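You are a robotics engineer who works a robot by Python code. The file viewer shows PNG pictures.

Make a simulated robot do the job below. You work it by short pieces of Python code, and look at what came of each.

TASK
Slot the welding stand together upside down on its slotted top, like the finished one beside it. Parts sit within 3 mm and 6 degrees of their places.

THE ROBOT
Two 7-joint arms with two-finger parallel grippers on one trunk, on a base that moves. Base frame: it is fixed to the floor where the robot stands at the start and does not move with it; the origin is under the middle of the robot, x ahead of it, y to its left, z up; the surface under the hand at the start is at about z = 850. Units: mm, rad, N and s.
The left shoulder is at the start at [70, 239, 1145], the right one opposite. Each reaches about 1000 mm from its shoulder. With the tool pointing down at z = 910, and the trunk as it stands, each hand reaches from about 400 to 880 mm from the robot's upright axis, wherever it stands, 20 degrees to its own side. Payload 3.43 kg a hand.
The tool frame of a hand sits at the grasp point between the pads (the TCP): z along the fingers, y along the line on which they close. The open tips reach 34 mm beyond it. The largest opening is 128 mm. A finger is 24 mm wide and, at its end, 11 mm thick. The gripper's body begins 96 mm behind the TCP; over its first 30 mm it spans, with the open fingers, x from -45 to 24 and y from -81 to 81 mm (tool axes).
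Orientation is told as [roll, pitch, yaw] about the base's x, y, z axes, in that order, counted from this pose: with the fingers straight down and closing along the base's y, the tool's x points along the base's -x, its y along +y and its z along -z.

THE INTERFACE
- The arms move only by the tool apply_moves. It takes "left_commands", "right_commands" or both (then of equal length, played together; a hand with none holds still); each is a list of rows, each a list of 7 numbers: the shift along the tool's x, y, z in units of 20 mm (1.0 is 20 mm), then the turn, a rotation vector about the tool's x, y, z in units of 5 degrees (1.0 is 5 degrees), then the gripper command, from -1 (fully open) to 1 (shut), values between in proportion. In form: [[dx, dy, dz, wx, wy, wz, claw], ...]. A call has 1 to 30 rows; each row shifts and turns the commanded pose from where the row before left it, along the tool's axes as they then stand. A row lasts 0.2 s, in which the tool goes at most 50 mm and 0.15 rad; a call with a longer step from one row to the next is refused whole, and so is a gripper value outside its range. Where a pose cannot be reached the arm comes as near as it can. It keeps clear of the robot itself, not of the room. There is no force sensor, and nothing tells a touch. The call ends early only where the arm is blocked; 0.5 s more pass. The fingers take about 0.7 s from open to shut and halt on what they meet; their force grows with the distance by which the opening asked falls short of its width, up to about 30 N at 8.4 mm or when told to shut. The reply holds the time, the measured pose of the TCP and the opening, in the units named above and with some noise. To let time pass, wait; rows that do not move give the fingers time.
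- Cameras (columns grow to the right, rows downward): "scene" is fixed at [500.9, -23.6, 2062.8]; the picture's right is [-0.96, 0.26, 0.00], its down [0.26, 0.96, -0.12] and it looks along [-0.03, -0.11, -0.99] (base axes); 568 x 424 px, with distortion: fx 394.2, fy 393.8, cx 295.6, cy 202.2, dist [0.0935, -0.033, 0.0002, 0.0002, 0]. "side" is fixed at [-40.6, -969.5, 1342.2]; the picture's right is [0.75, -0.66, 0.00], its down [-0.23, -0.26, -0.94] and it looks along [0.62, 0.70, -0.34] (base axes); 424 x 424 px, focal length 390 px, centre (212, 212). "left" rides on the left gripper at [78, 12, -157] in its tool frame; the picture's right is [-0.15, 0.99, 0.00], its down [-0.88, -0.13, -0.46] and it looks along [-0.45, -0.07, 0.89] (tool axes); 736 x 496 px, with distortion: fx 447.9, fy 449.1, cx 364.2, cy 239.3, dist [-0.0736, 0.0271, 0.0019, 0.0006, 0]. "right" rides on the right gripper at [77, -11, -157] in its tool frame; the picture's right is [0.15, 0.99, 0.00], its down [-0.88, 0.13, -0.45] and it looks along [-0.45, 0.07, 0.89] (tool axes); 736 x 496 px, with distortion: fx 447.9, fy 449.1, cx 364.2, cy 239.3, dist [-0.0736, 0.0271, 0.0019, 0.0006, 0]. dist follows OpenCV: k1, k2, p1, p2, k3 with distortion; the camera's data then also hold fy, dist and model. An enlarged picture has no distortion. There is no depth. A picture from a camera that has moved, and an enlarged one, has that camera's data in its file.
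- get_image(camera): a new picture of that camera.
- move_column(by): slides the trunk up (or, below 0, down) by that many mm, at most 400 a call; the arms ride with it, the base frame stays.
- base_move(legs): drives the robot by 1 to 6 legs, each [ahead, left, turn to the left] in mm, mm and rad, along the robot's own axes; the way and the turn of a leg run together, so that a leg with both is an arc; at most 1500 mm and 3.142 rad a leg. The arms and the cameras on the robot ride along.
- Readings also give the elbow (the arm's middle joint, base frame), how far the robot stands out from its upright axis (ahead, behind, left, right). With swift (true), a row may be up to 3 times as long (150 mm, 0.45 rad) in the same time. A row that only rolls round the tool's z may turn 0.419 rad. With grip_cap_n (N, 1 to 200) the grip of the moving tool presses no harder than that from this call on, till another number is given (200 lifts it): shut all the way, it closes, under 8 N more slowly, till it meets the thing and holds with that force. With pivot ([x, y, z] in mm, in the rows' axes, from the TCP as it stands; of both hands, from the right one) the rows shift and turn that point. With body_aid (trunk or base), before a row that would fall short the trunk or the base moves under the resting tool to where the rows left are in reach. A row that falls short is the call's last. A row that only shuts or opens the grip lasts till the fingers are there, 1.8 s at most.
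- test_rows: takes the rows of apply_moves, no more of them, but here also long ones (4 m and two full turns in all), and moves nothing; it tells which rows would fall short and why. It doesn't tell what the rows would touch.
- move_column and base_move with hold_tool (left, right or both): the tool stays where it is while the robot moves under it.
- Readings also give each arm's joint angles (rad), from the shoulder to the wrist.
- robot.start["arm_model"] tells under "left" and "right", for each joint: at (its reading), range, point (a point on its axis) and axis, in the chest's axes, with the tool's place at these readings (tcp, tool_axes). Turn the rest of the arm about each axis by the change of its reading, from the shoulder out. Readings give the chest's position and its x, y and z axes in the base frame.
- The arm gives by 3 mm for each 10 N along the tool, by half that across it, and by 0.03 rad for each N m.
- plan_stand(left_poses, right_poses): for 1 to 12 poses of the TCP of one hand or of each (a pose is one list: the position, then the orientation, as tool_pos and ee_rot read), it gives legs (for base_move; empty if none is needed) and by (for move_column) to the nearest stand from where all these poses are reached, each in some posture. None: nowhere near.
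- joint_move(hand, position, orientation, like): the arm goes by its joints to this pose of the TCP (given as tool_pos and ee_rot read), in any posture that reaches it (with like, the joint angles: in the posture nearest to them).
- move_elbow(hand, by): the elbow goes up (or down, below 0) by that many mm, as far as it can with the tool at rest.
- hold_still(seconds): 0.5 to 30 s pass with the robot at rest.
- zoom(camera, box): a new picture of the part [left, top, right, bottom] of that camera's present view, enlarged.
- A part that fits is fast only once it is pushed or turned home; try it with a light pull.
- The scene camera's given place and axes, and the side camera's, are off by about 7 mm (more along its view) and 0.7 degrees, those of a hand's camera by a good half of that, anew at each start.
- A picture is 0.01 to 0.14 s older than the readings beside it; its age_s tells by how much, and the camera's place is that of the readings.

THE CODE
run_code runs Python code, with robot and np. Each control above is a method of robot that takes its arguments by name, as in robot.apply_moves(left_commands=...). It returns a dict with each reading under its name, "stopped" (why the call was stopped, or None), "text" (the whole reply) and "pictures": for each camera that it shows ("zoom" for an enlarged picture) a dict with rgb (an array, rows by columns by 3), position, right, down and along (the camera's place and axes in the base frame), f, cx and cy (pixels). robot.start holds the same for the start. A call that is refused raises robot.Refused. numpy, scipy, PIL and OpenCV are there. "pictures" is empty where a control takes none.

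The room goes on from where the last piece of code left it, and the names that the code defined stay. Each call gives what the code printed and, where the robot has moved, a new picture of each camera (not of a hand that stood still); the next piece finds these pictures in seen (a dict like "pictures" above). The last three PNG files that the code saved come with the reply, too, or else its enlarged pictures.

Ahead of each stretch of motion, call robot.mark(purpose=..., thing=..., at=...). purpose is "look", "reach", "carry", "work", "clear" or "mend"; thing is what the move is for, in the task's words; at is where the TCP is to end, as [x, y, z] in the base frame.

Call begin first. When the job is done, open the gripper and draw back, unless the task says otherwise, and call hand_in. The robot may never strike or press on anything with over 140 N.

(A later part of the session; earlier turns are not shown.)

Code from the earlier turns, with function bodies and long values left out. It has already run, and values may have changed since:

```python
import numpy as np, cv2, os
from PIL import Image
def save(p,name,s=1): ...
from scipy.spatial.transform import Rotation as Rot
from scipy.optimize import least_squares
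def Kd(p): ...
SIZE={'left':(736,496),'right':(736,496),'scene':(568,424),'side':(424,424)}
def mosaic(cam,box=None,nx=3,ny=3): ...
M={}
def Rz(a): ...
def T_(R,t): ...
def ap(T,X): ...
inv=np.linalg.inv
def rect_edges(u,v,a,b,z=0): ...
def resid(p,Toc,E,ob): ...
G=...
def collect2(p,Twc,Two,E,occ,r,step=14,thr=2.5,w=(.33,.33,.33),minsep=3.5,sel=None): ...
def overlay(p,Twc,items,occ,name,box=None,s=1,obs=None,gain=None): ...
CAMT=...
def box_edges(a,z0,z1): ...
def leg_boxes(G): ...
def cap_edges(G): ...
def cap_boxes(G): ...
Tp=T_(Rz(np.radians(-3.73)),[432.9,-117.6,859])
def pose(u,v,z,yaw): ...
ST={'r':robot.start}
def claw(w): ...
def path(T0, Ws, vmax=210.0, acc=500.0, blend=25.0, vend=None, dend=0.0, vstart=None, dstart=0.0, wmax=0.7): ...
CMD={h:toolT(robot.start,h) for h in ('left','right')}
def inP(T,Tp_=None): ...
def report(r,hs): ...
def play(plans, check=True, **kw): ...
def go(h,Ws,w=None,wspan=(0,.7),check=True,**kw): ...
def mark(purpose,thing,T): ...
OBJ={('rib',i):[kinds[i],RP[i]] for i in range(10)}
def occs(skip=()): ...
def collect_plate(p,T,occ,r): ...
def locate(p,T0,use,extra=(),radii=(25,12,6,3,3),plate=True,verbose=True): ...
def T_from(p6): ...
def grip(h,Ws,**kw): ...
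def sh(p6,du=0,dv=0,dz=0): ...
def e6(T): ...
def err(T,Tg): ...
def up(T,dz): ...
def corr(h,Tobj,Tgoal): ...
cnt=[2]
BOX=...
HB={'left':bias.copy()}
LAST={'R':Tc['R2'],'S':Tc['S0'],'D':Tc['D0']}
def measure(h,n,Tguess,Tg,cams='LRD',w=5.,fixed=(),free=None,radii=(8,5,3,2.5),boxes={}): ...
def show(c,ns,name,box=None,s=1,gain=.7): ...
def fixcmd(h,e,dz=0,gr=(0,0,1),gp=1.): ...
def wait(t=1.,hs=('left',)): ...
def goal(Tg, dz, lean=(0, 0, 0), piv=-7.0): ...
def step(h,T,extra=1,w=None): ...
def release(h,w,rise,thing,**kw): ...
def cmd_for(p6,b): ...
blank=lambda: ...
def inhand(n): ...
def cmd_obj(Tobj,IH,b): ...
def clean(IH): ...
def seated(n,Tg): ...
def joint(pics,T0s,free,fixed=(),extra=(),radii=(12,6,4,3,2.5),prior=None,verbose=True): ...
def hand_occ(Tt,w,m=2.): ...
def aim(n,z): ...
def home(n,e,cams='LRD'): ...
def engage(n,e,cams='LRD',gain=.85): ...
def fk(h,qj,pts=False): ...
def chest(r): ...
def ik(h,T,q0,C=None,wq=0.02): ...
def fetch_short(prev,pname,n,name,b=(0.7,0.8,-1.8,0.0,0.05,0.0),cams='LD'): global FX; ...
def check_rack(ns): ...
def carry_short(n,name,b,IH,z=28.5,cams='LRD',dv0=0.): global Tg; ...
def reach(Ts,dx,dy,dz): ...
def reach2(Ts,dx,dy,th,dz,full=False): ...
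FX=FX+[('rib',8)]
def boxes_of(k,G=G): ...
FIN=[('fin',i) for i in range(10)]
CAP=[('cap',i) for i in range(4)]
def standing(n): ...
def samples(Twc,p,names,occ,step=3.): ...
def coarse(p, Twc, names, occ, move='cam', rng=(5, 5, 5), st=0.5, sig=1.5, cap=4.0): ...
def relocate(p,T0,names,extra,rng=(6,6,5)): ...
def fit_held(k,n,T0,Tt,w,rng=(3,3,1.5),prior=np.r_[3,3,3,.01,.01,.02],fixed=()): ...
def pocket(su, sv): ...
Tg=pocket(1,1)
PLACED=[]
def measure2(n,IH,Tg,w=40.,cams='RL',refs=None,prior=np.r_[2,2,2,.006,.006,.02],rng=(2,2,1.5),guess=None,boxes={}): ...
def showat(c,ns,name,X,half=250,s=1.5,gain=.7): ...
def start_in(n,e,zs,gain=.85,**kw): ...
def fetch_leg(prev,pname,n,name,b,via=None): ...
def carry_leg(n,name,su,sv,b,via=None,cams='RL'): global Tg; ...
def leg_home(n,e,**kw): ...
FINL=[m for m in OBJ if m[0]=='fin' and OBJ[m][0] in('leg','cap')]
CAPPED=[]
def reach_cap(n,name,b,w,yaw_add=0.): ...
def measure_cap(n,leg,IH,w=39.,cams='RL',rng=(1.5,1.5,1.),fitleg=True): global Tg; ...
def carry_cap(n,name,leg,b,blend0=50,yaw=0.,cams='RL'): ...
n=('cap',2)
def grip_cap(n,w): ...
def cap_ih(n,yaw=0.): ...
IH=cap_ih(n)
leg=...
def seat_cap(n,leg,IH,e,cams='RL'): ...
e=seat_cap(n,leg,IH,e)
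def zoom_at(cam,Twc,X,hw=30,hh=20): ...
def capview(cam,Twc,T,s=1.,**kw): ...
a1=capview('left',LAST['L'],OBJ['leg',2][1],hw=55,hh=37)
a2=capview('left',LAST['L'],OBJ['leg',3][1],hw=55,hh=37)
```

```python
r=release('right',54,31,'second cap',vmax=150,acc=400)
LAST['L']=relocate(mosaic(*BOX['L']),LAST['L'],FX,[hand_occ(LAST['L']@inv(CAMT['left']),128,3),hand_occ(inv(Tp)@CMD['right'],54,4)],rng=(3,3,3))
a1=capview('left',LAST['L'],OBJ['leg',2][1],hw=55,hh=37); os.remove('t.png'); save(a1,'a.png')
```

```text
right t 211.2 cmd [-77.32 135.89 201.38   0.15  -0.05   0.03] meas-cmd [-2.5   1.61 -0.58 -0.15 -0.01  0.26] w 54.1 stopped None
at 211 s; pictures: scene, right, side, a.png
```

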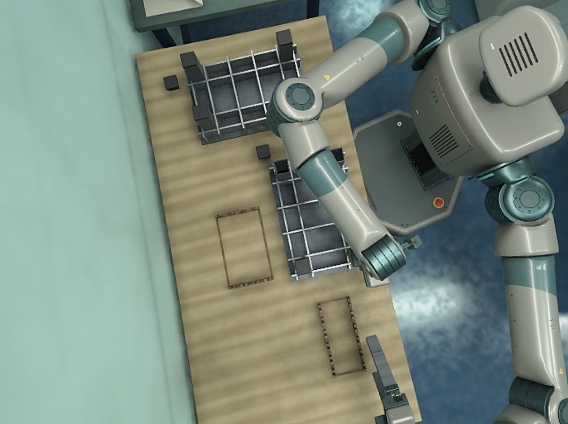

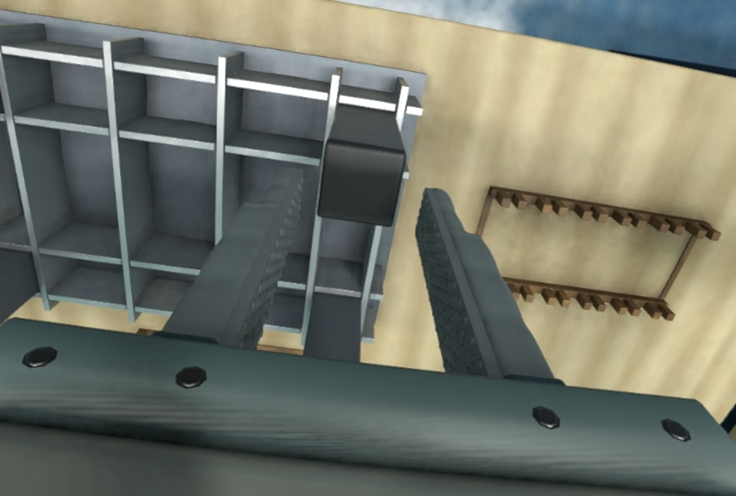

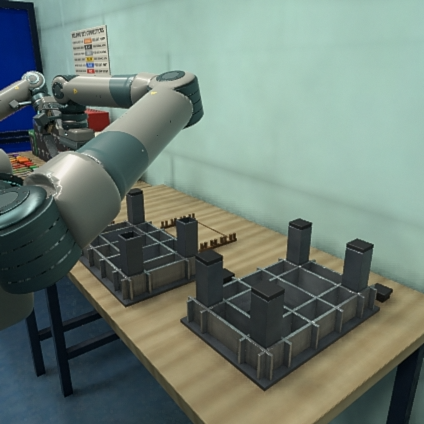

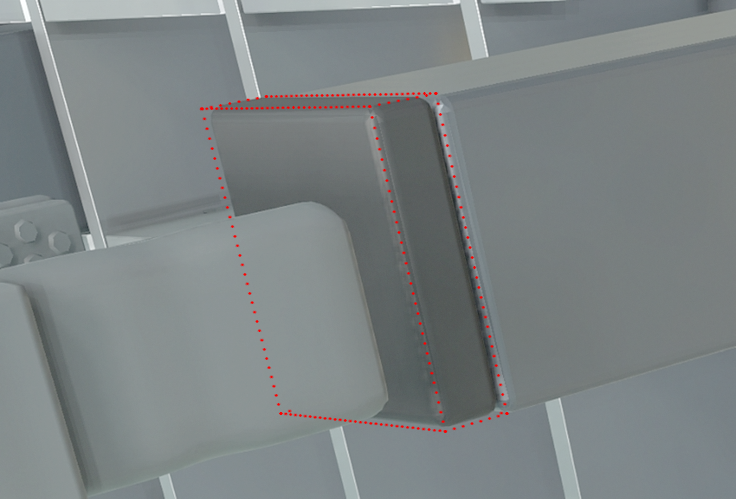

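```python
OBJ[n][1]=Tg.copy(); CAPPED.append(n); PLACED.append(n)
n=('cap',3)
e=reach_cap(n,'third cap',(0.4,0.0,1.2,-0.1,0.0,-0.05),54)
show('R',[n]+FIN+FINL,'a.png',s=.6)
```

```text
right t 216.8 cmd [ 359.38 -499.89   39.      0.1     0.      3.39] meas-cmd [ 0.13 -0.49 -1.   -0.16  0.11  0.23] w 54.1 stopped None
[1.571, 0.826, -1.595, 1.031, -1.56, 1.548, -2.787]
  R83 plate 1 0.0 obj 87 0.56;
bias [ 0.81 -1.83  3.21 -0.67 -0.02  0.64] coarse [ 0.5 -0.5  0. ] in tool [  -1.17    1.62   50.24 -179.44   -0.05 -178.55]
err [ 0.52 -0.68 -0.04 -0.    0.01 -0.76]
tool [ 360.19 -501.71   42.21   -0.57   -0.02    4.02]
at 217 s; pictures: scene, right, side, a.png
```

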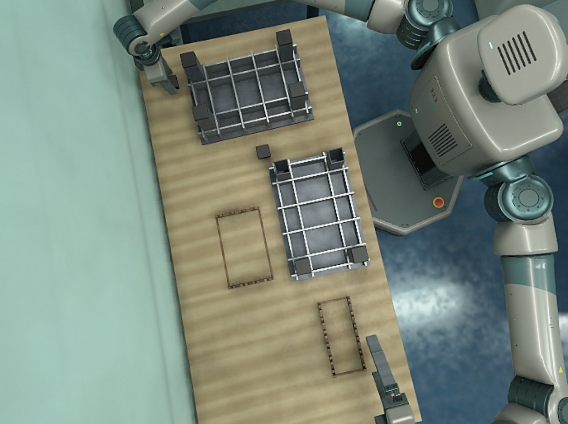

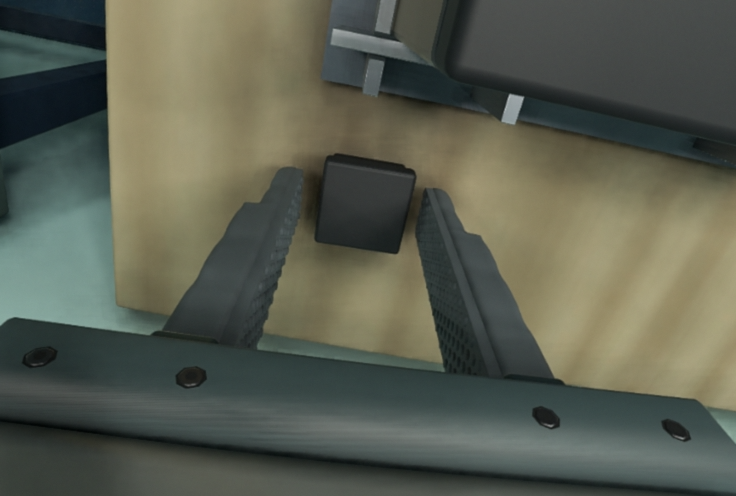

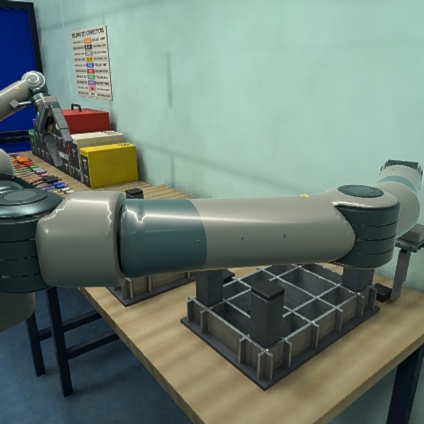

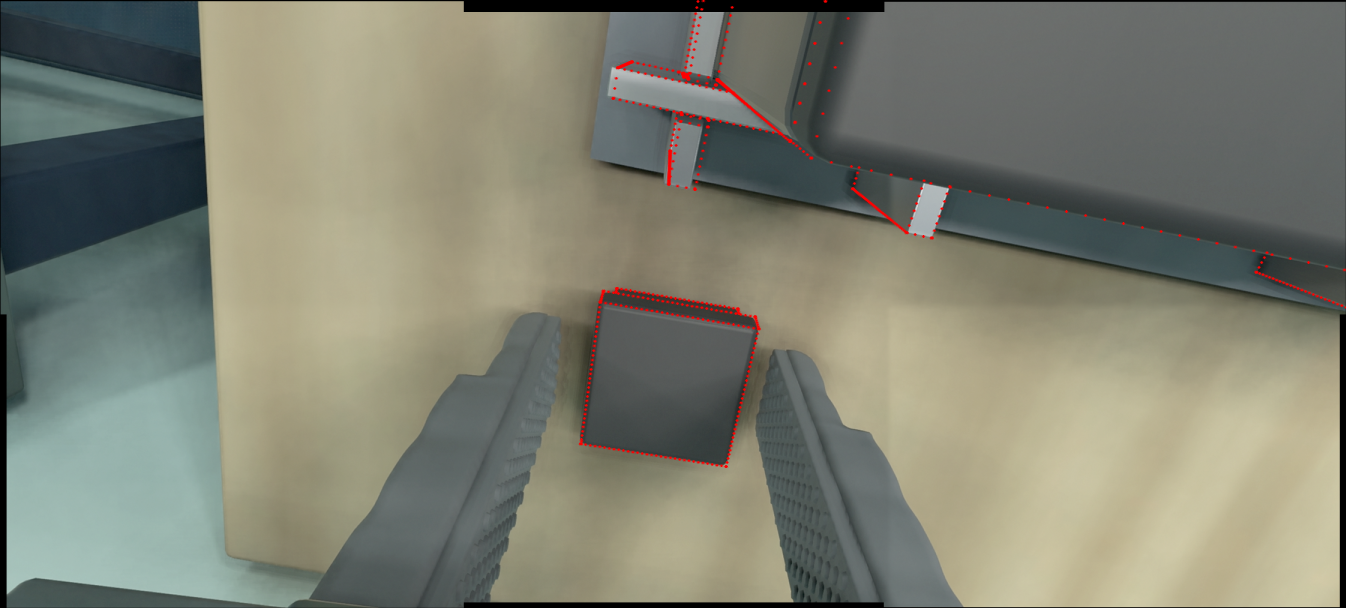

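```python
T=CMD['right']@T_(np.eye(3),[0,1.0,0]); r=play({'right':([T,T],[claw(50),1.])})
# cap in the hand, from its outline alone
def cap_in_hand(n,IH0):
    cnt[0]+=1; k='R%d'%cnt[0]; p=M[k]=dict(robot.zoom(camera='right',box=[280,130,450,280])['pictures']['zoom']); p['cx']-=.5;p['cy']-=.5;p['cam']='right'
    X=IH0.copy(); E=np.array(rect_edges(0,0,G['ca'],G['ca'],G['c2'])); C=CAMT['right']
    for r_ in (14,8,5):
        ob=collect2(p,C,X,cap_edges(G),[(X,cap_boxes(G))],r_,thr=1.5,minsep=5)
        f=lambda x:np.r_[resid(p,inv(T_(np.eye(3),x[:3])@X@T_(Rz(x[3]),[0,0,0]))@C,cap_edges(G),ob),x/[3,3,3,.02]]
        s=least_squares(f,np.zeros(4),loss='cauchy',f_scale=max(.7,r_/5)); X=T_(np.eye(3),s.x[:3])@X@T_(Rz(s.x[3]),[0,0,0])
    overlay(p,C,[(X,cap_edges(G),(255,0,0))],[(X,cap_boxes(G))],'c.png',None,1,gain=.55); print('in hand',e6(X),len(ob)); return X
IH=cap_in_hand(n,T_(Rot.from_euler('xyz',[-179.85,-0.05,-179.55],degrees=True).as_matrix(),[-1.,0.1,49.]))
if 37<r['right_width']<41:
    ST['Tt']=inv(Tp)@T_from(inP(CMD['right'])+HB['right']); OBJ[n][1]=ST['Tt']@IH; IH=cap_ih(n)
    leg=('leg',0); e=carry_cap(n,'third cap',leg,[-0.5,1.2,2.0,-0.35,0.05,0.5],blend0=38)
    print('by grip pose',err(ST['Tt']@IH,Tg))
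    showat('R',[n,leg],'a.png',Tg[:3,3]+[0,0,15],260,1.2,gain=.55); showat('L',[n,leg],'b.png',Tg[:3,3]+[0,0,15],160,2,gain=.55)
```

```text
right t 217.9 cmd [ 359.33 -498.89   39.      0.1     0.      3.39] meas-cmd [ 0.64 -0.75 -0.6  -0.16 -0.34  0.23] w 38.8 stopped None
in hand [  -1.74    0.14   50.39 -179.85   -0.05 -179.5 ] 100
[ -78.39 -137.72  191.39    0.2    -0.1    -0.05]
right t 222.7 cmd [ -78.39 -137.72  191.39    0.2    -0.1    -0.05] meas-cmd [-3.13 -1.38 -2.39  0.03  0.1   0.11] w 38.8 stopped None
[1.944, 0.405, -1.489, 2.307, -1.168, 1.504, -1.026] 38.8
  R85 plate 6 0.09 obj 45 0.62;  L85 plate 1 0.0 obj 20 0.5;
bias [-1.17  0.79  0.51 -0.32  0.06  0.29] in tool [  -1.11   -0.13   52.03 -179.86   -0.14 -179.93] leg [ 0.35 -0.25  0.01  0.02  0.03  0.32]
err [-1.73 -0.33 14.06  0.    0.06 -0.15]
by grip pose [-1.1  -0.1  15.7   0.01 -0.02 -0.53]
at 223 s; pictures: scene, right, side, c.png, a.png, b.png
```

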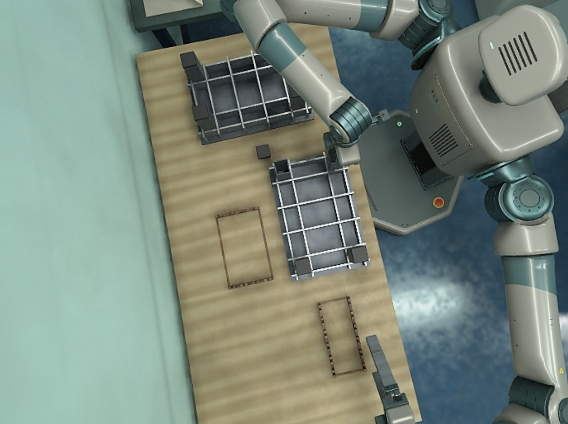

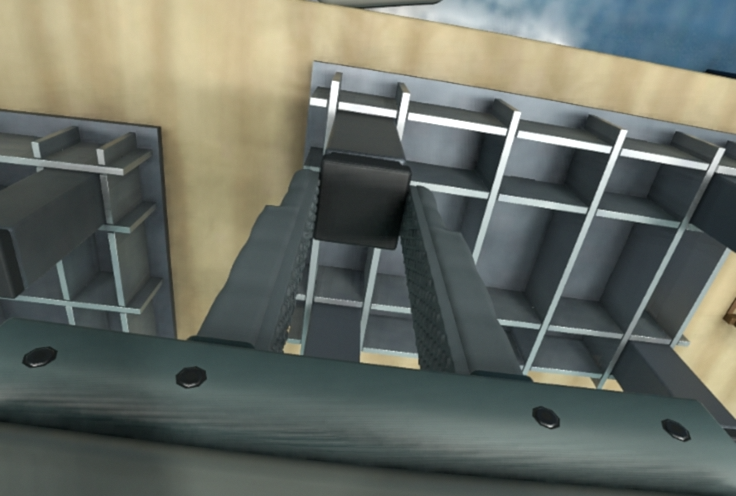

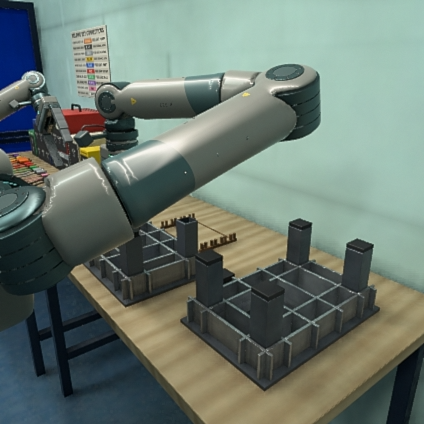

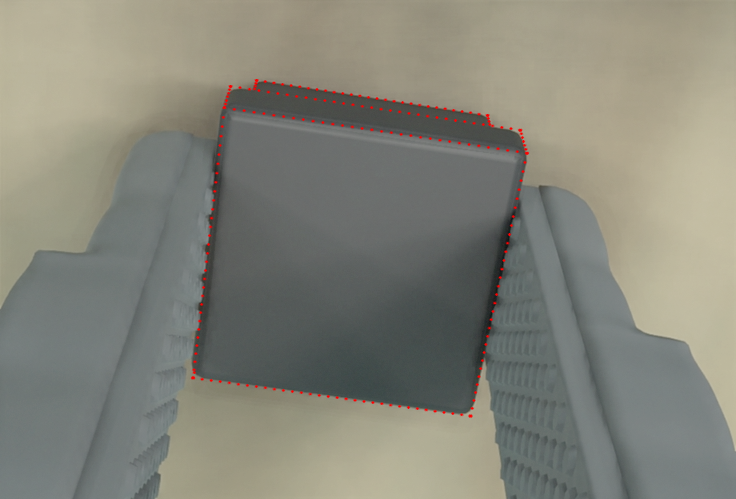

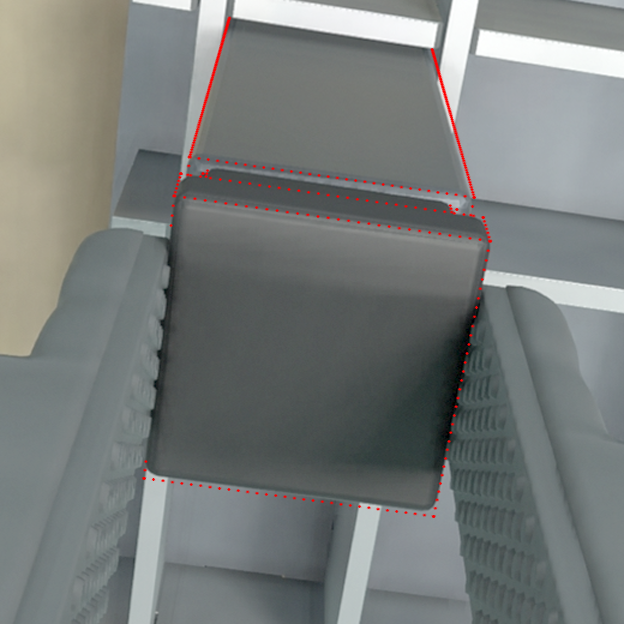

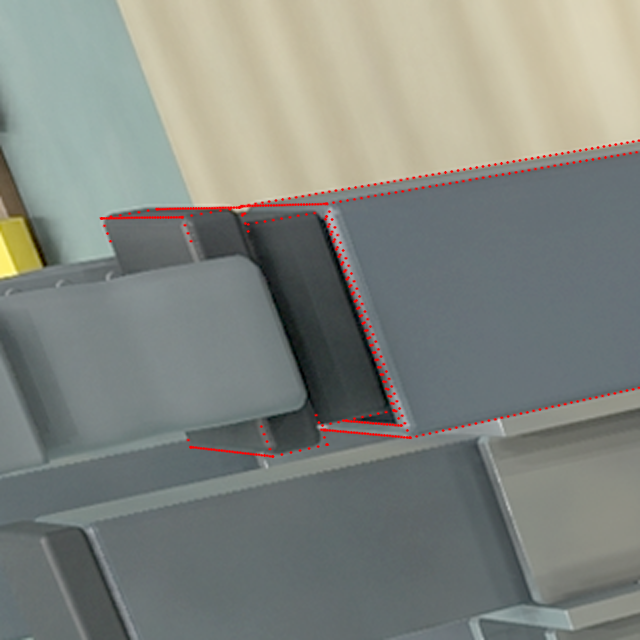

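```python
IH=T_(Rot.from_euler('xyz',[-179.85,-0.1,-179.7],degrees=True).as_matrix(),[-0.9,0.0,51.0])
p6=inP(CMD['right']); d=np.array([1.65,0.15,0,0,0,0])
r=play({'right':([T_from(p6+d+[0,0,z,0,0,0]) for z in (0.3,-0.5,-2.5,-5,-7)],1.)})
measure_cap(n,leg,IH,rng=None); e=err(ST['Tt']@IH,Tg); print('by grip pose',e)
showat('L',[n,leg],'a.png',Tg[:3,3]+[0,0,15],160,2,gain=.55)
```

```text
right t 224.0 cmd [ -76.74 -137.57  184.39    0.2    -0.1    -0.05] meas-cmd [-1.37 -0.11 -1.39 -0.09  0.1   0.11] w 38.8 stopped None
  R86 plate 6 0.06 obj 59 0.67;  L86 plate 1 0.0 obj 11 0.47;
bias [-0.64  0.83  0.56 -0.38  0.02  0.35] in tool [  -0.97    0.04   52.82 -179.84   -0.21 -179.47] leg [ 0.49 -0.24  0.01  0.02  0.04  0.25]
err [ 0.17 -0.05  6.32 -0.04  0.09 -0.48]
by grip pose [ 0.11 -0.08  8.14 -0.05 -0.02 -0.25]
at 224 s; pictures: scene, right, side, a.png
```

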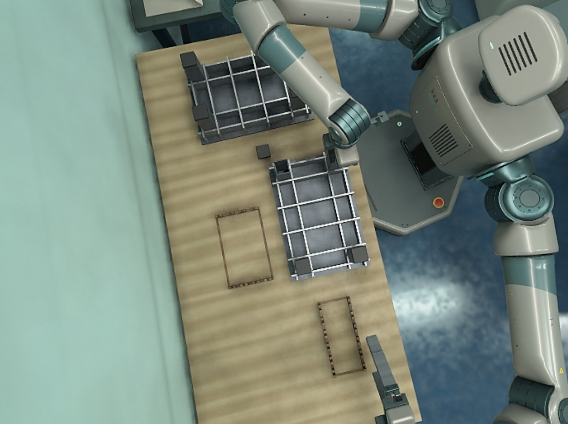

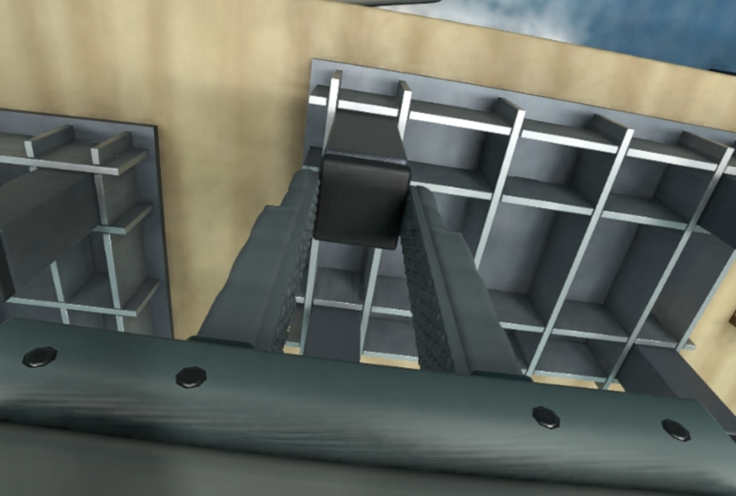

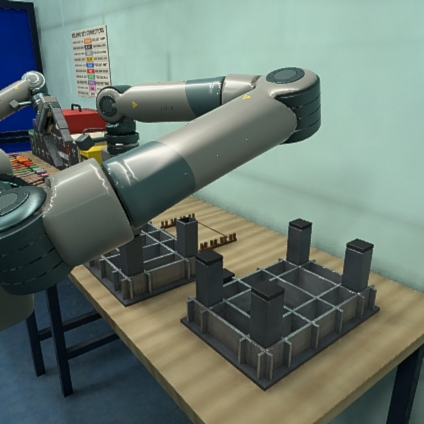

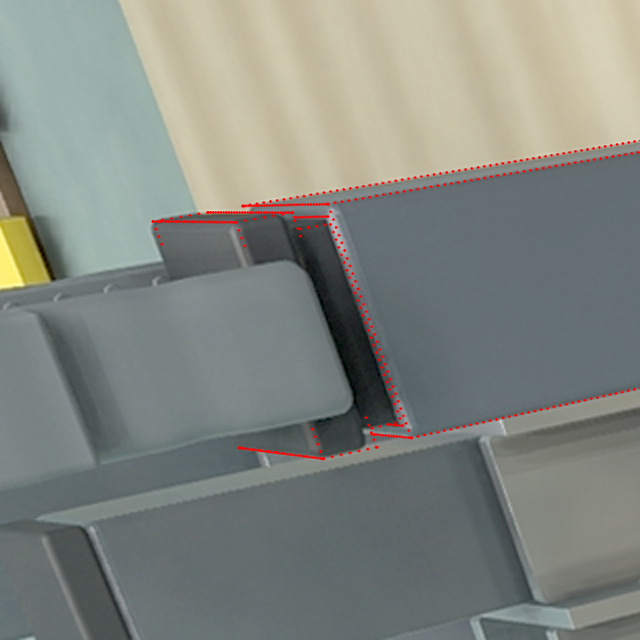

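```python
p6=inP(CMD['right']); r=go('right',[T_from(p6+[0,0,-10.3,0,0,0])],vmax=22,acc=100)
a1=capview('left',LAST['L'],OBJ['leg',0][1],hw=45,hh=30)
r=release('right',54,31,'third cap',vmax=150,acc=400)
LAST['L']=relocate(mosaic(*BOX['L']),LAST['L'],FX,[hand_occ(LAST['L']@inv(CAMT['left']),128,3),hand_occ(inv(Tp)@CMD['right'],54,4)],rng=(3,3,3))
a2=capview('left',LAST['L'],OBJ['leg',0][1],hw=45,hh=30); os.remove('t.png'); save(np.hstack([a1,a2]),'a.png')
```

```text
right t 225.0 cmd [ -76.74 -137.57  174.09    0.2    -0.1    -0.05] meas-cmd [-1.67 -0.03  3.91  0.32  0.04  0.11] w 38.8 stopped None
right t 226.4 cmd [ -76.74 -137.57  205.09    0.2    -0.1    -0.05] meas-cmd [-0.78  0.13 -2.39  0.09 -0.02  0.06] w 53.9 stopped None
at 226 s; pictures: scene, right, side, a.png
```

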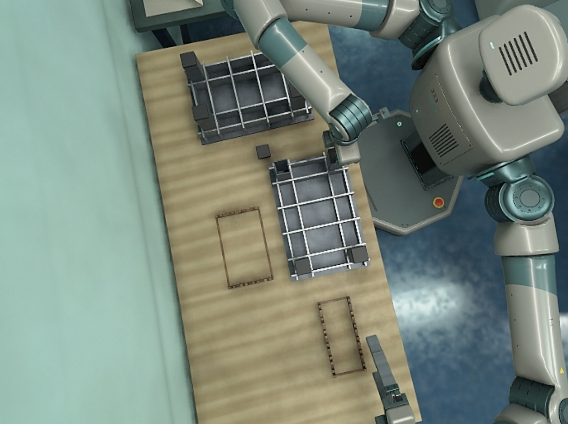

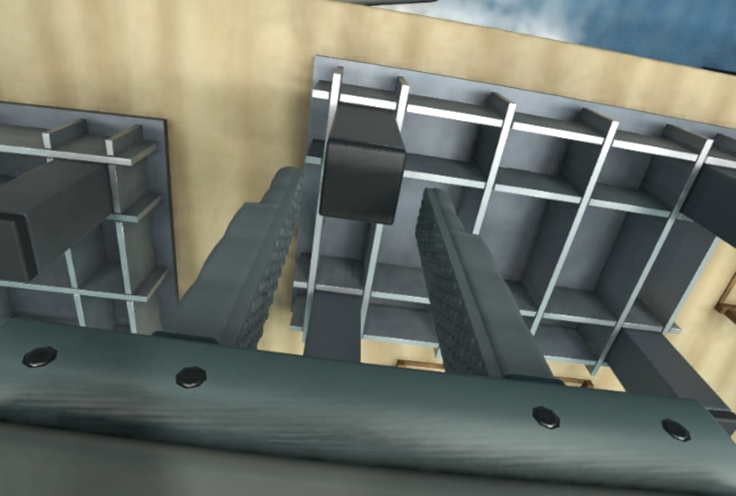

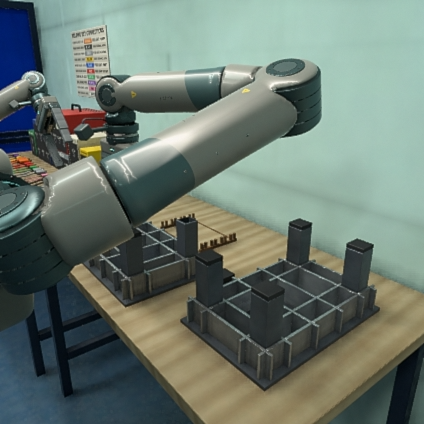

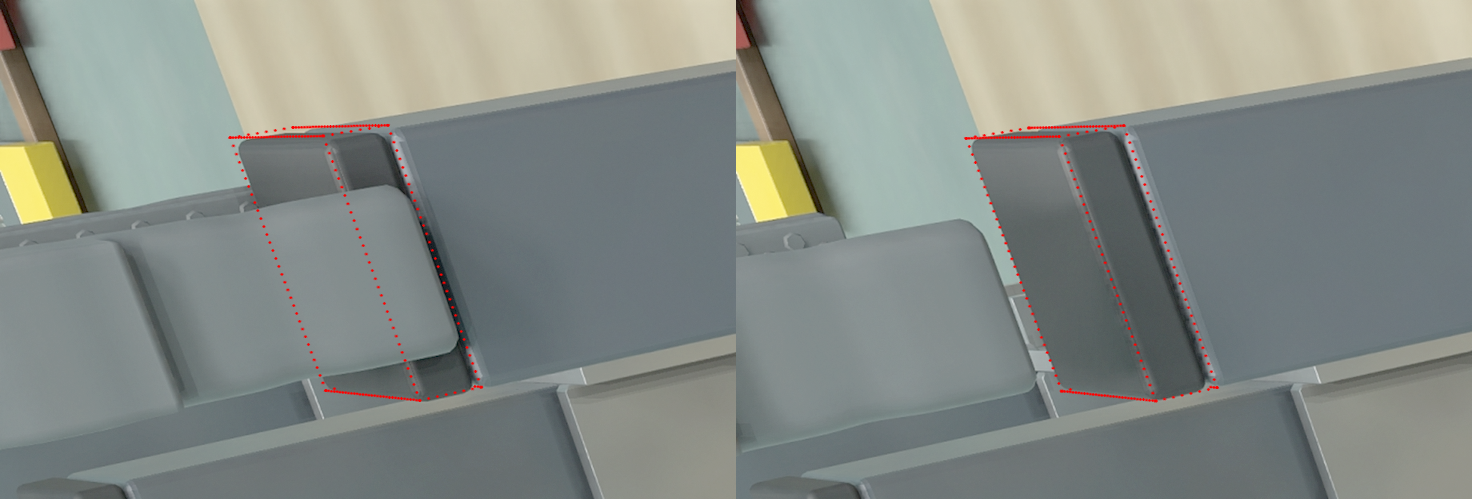

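```python
OBJ[n][1]=Tg.copy(); CAPPED.append(n); PLACED.append(n)
n=('cap',0)
a=e6(OBJ[n][1]); b=np.array((0.0,1.0,1.3,-0.05,0.05,-0.1)); Wg=cmd_for([a[0],a[1]+1,40.8,0,0,a[5]-90],b); g0=inP(Wg); mark('reach','last cap',Wg); HB['right']=b+[0,0,0,-.2,.05,.45]
Ws=[sh(g0,0,0,166),Wg]
Ts,_=path(CMD['right'],Ws,blend=[16],vend=70,dend=15); print(np.array([inP(T)[[0,1,2,5]] for T in Ts]).round(0).tolist())
r=go('right',Ws,w=56,blend=[16],vend=70,dend=15); print(r['right_joint angles'])
T_r=OBJ[n][1].copy()
e=measure2(n,None,T_r,w=56,cams='R',refs=FX+FIN+FINL+PLACED,prior=np.r_[1,1,.1,.001,.001,.02],rng=(1.5,1.5,0)); print('tool',inP(Tp@ST['Tt']))
show('R',[n]+FIN+FX+PLACED,'a.png',s=.6)
```

```text
[[-73.0, -139.0, 205.0, -2.0], [-60.0, -145.0, 205.0, -7.0], [-43.0, -152.0, 205.0, -15.0], [-25.0, -160.0, 205.0, -23.0], [-8.0, -168.0, 205.0, -31.0], [10.0, -175.0, 205.0, -39.0], [28.0, -183.0, 205.0, -46.0], [45.0, -191.0, 205.0, -54.0], [63.0, -198.0, 205.0, -62.0], [81.0, -206.0, 205.0, -70.0], [98.0, -214.0, 205.0, -78.0], [115.0, -221.0, 205.0, -86.0], [124.0, -225.0, 180.0, -89.0], [124.0, -225.0, 139.0, -89.0], [124.0, -225.0, 98.0, -89.0], [124.0, -225.0, 65.0, -89.0], [124.0, -225.0, 48.0, -89.0], [124.0, -225.0, 40.0, -89.0]]
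right t 230.5 cmd [ 123.65 -224.72   39.5     0.05   -0.05  -89.14] meas-cmd [-1.28  0.1  -0.4  -0.05  0.11 -0.06] w 56.3 stopped None
[1.787, 0.672, -1.887, 1.979, -1.487, 1.335, -0.103]
  R87 plate 1 0.0 obj 73 0.18;
bias [ 1.05  1.17  0.66 -0.35 -0.19  0.41] coarse [-0.25  0.25  0.  ] in tool [  -0.96   -1.03   48.19 -179.75    0.3    90.48]
err [-0.21 -0.02 -0.02  0.01  0.    0.03]
tool [ 124.7  -223.55   40.16   -0.3    -0.24  -88.73]
at 230 s; pictures: scene, right, side, a.png
```

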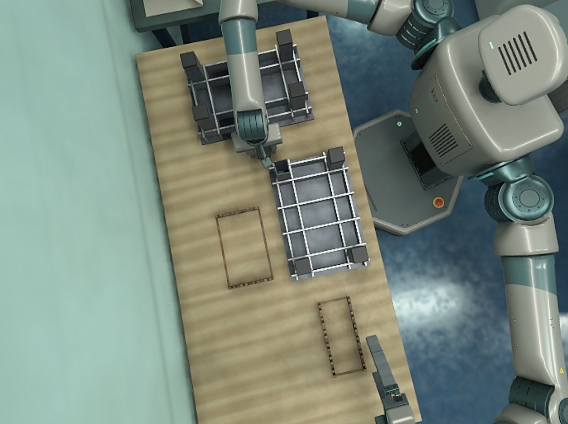

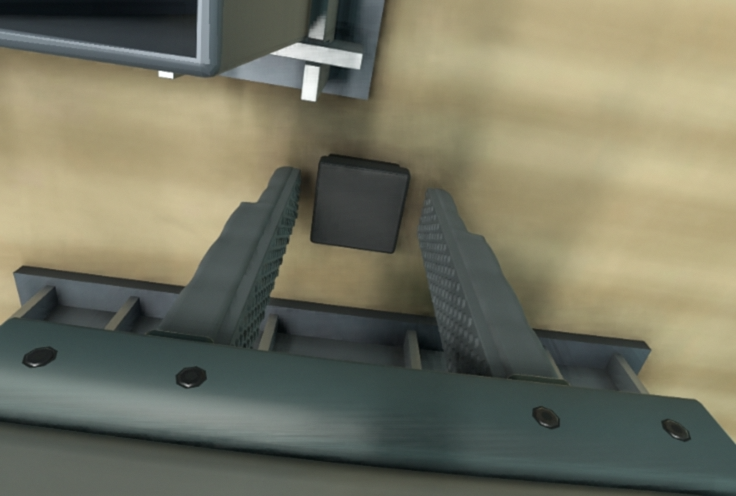

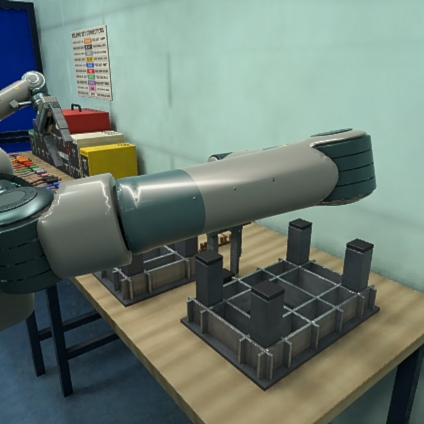

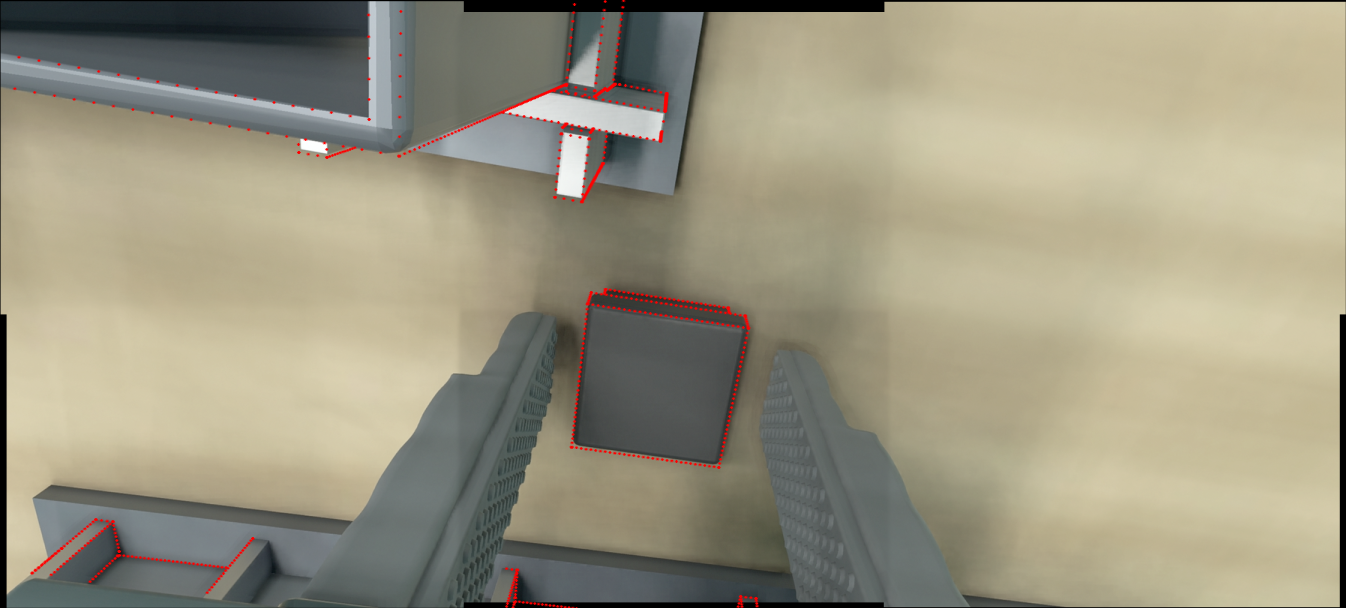

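```python
T=CMD['right']@T_(np.eye(3),[0,-0.7,-0.9]); r=play({'right':([T,T],[claw(52),1.])})
Rih=Rot.from_euler('xyz',[-179.85,-0.05,-179.55],degrees=True).as_matrix()@Rz(np.pi/2)
IH=cap_in_hand(n,T_(Rih,[-1.,0.1,49.]))
if 37<r['right_width']<41:
    IH=T_(Rih,[IH[0,3]+0.4,0.1,IH[2,3]-0.6])
    ST['Tt']=inv(Tp)@T_from(inP(CMD['right'])+HB['right']); OBJ[n][1]=ST['Tt']@IH
    leg=('leg',1); e=carry_cap(n,'last cap',leg,[0.8,1.5,0.8,-0.3,-0.1,0.42],blend0=25,yaw=-90.)
    print('by grip pose',err(ST['Tt']@IH,Tg))
    showat('R',[n,leg],'a.png',Tg[:3,3]+[0,0,15],260,1.2,gain=.55); showat('L',[n,leg],'b.png',Tg[:3,3]+[0,0,15],160,2,gain=.55)
```

```text
right t 231.5 cmd [ 122.95 -224.73   40.4     0.05   -0.05  -89.14] meas-cmd [-0.43  0.92 -0.1  -0.05 -0.01 -0.06] w 39.0 stopped None
in hand [  -1.55    0.14   50.6  -179.95    0.15   90.66] 114
[  75.8  -136.94  192.2     0.15    0.05  -89.97]
right t 233.8 cmd [  75.8  -136.94  192.2     0.15    0.05  -89.97] meas-cmd [-1.4   0.99 -0.1  -0.09  0.18  0.25] w 39.0 stopped None
[2.019, 0.475, -1.747, 1.923, -1.19, 1.466, 0.03] 39.0
  R89 plate 4 0.27 obj 60 0.37;  L89 plate 1 0.0 obj 23 0.65;
bias [ 1.54  2.05  2.29 -0.23  0.16  0.57] in tool [  -0.61   -0.02   48.94 -179.92    0.14   90.52] leg [-0.21  0.02 -0.   -0.   -0.02  0.08]
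err [ 0.92  1.28 19.75  0.3  -0.05 -0.01]
by grip pose [ 1.04  0.75 18.69  0.27 -0.06  0.06]
at 234 s; pictures: scene, right, side, c.png, a.png, b.png
```

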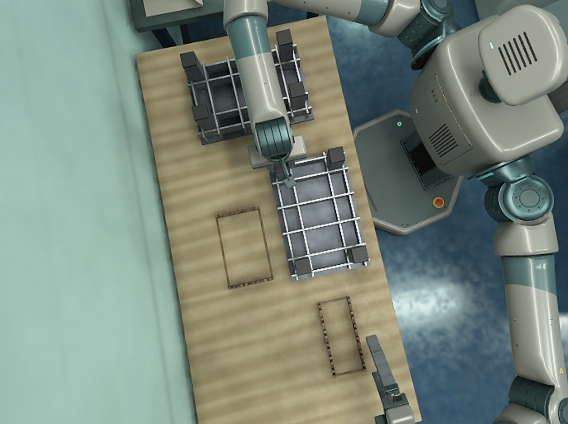

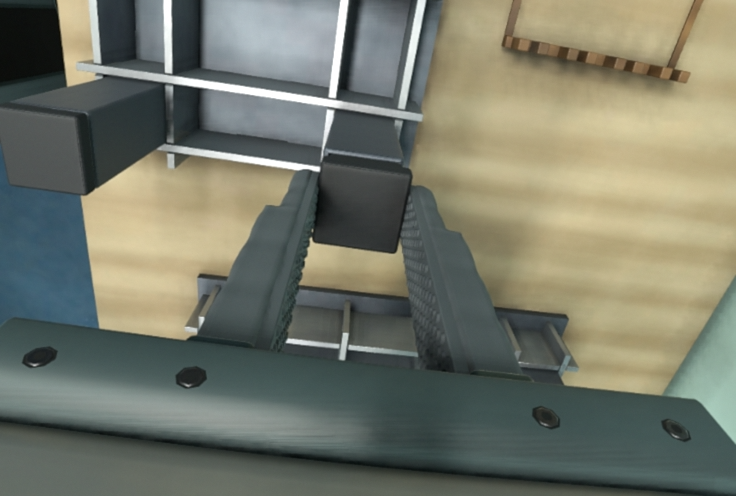

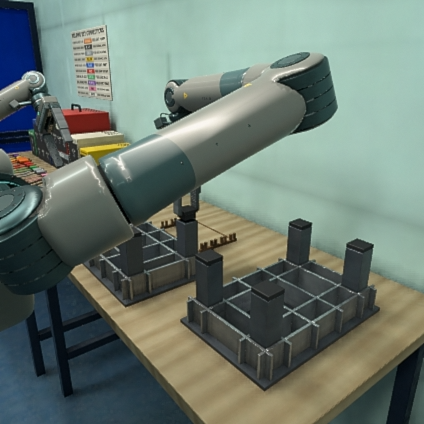

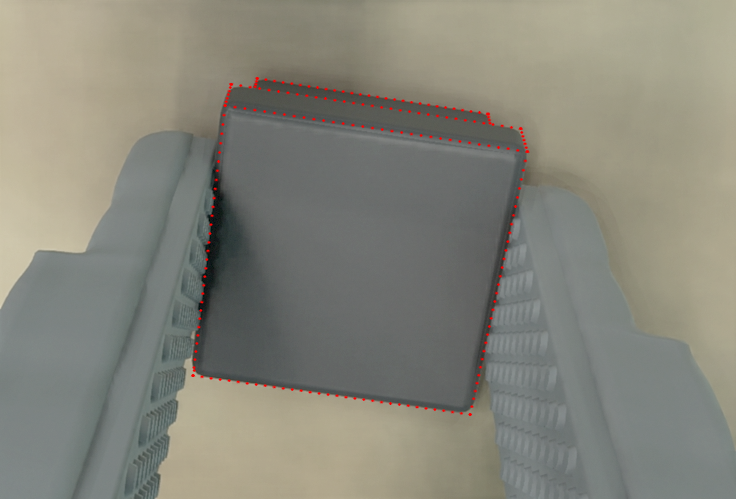

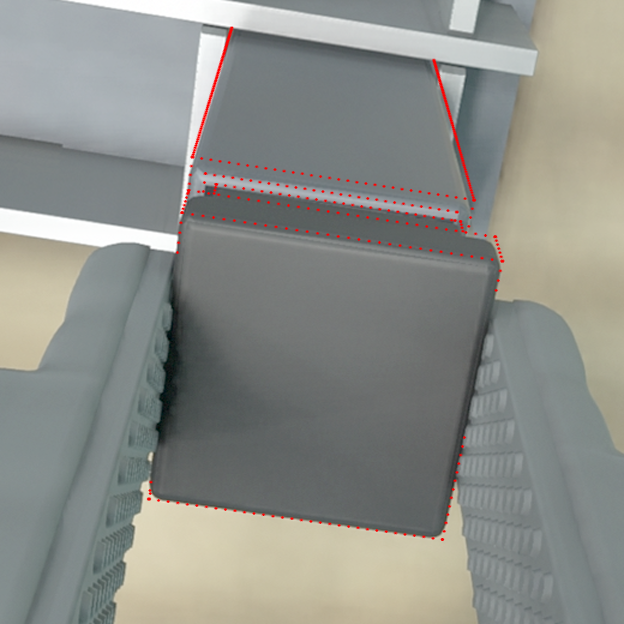

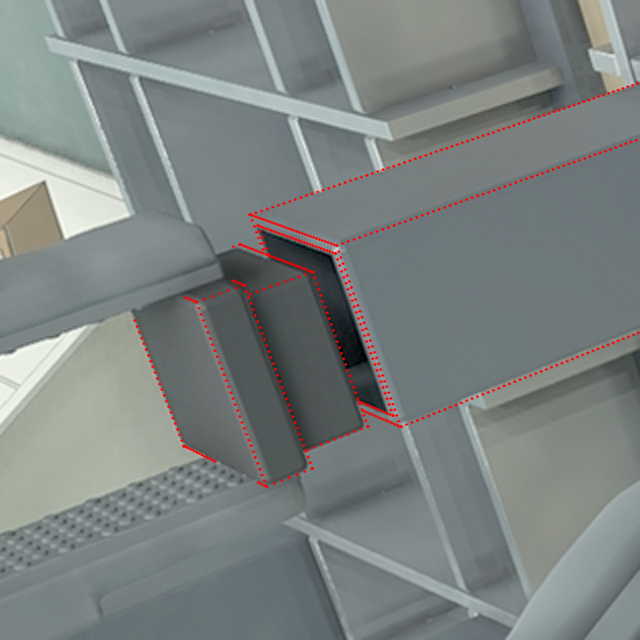

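```python
IH=T_(Rih,[-0.65,0.0,49.0]); e=np.array([0.92,1.7,19.7,0,0,0])
e=seat_cap(n,leg,IH,e)
a1=capview('left',LAST['L'],OBJ['leg',1][1],hw=45,hh=30); os.remove('t.png'); save(a1,'a.png')
```

```text
right t 234.9 cmd [  75.02 -138.04  180.5     0.15    0.05  -89.97] meas-cmd [-2.13  0.69 -1.7  -0.09  0.12  0.25] w 39.0 stopped None
  R90 plate 4 0.1 obj 77 0.61;  L90 plate 1 0.0 obj 16 0.35;
bias [ 0.49  0.86  1.25 -0.21  0.12  0.63] in tool [  -0.74   -0.     49.18 -179.91    0.12   90.57] leg [-0.3   0.01 -0.   -0.   -0.02 -0.01]
err [-0.77 -1.17  6.77  0.27 -0.04  0.1 ]
by grip pose [-0.77 -1.08  6.95  0.23 -0.07  0.22]
right t 235.9 cmd [  75.33 -137.61  170.25    0.15    0.05  -89.97] meas-cmd [-2.86  0.64  3.65  0.31  0.06  0.19] w 39.0 stopped None
  R91 plate 4 0.24 obj 69 0.92;  L91 plate 1 0.0 obj 17 0.66;
bias [-0.71  1.    4.99  0.15  0.03  0.63] in tool [  -1.09    0.     49.17 -179.83    0.12   90.62] leg [-0.39 -0.08  0.    0.   -0.02  0.12]
err [-1.25 -0.89  0.27  0.26 -0.39 -0.08]
by grip pose [-1.26 -0.46  0.44  0.13 -0.43  0.09]
at 236 s; pictures: scene, right, side, a.png
```

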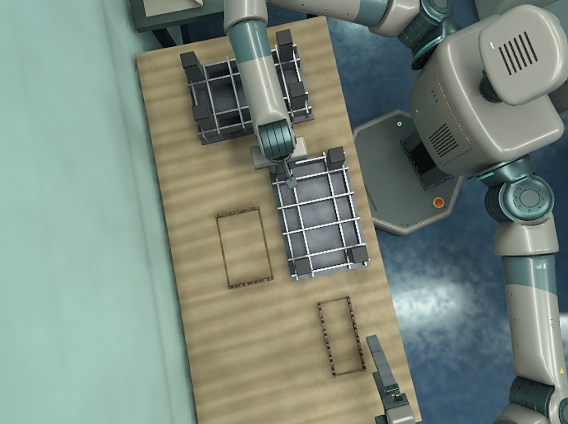

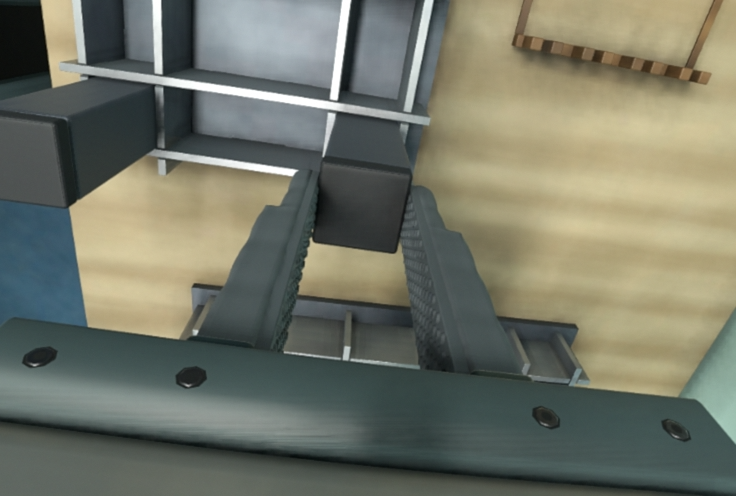

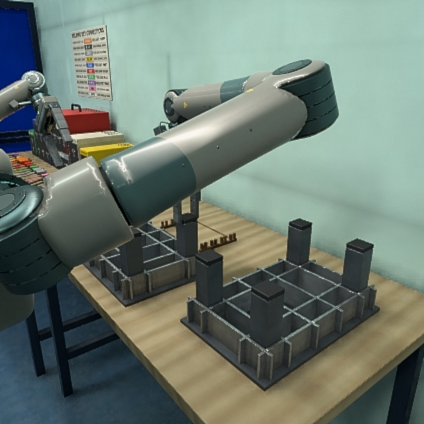

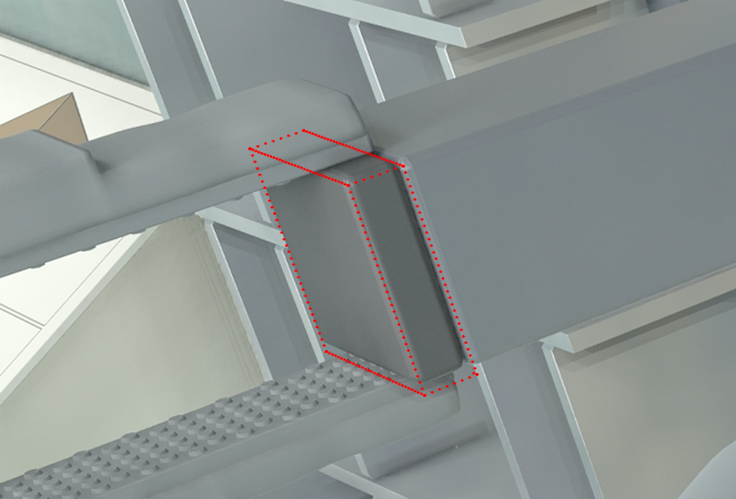

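```python
p6=inP(CMD['right']); Wend=T_from([150,-290,285,0,0,-70]); mark('clear','welding stand',Wend)
Ts,pk=path(CMD['right'],[sh(p6,0,0,65),Wend],blend=30,vmax=180)
cl=[claw(58)]+[claw(58)+(-1-claw(58))*float(np.clip((a-1.05)/.6,0,1)) for a in pk]
r=play({'right':([CMD['right'].copy()]+Ts,cl)})
OBJ[n][1]=Tg.copy(); CAPPED.append(n); PLACED.append(n)
cnt[0]+=1; c_=str(cnt[0]); ks=['L'+c_,'S'+c_,'D'+c_]
M[ks[0]]=mosaic('left',[60,0,420,280],4,3); M[ks[1]]=mosaic('scene',[255,135,385,295],2,3); M[ks[2]]=mosaic('side',[60,170,410,400],4,3)
save(M[ks[0]],'a.png',.6); save(M[ks[1]],'b.png',.8); save(M[ks[2]],'c.png',.8)
```

```text
right t 238.7 cmd [ 150. -290.  285.    0.    0.  -70.] meas-cmd [-0.91  2.89 -1.    0.17 -0.17 -0.01] w 127.7 stopped None
at 239 s; pictures: scene, right, side, a.png, b.png, c.png
```

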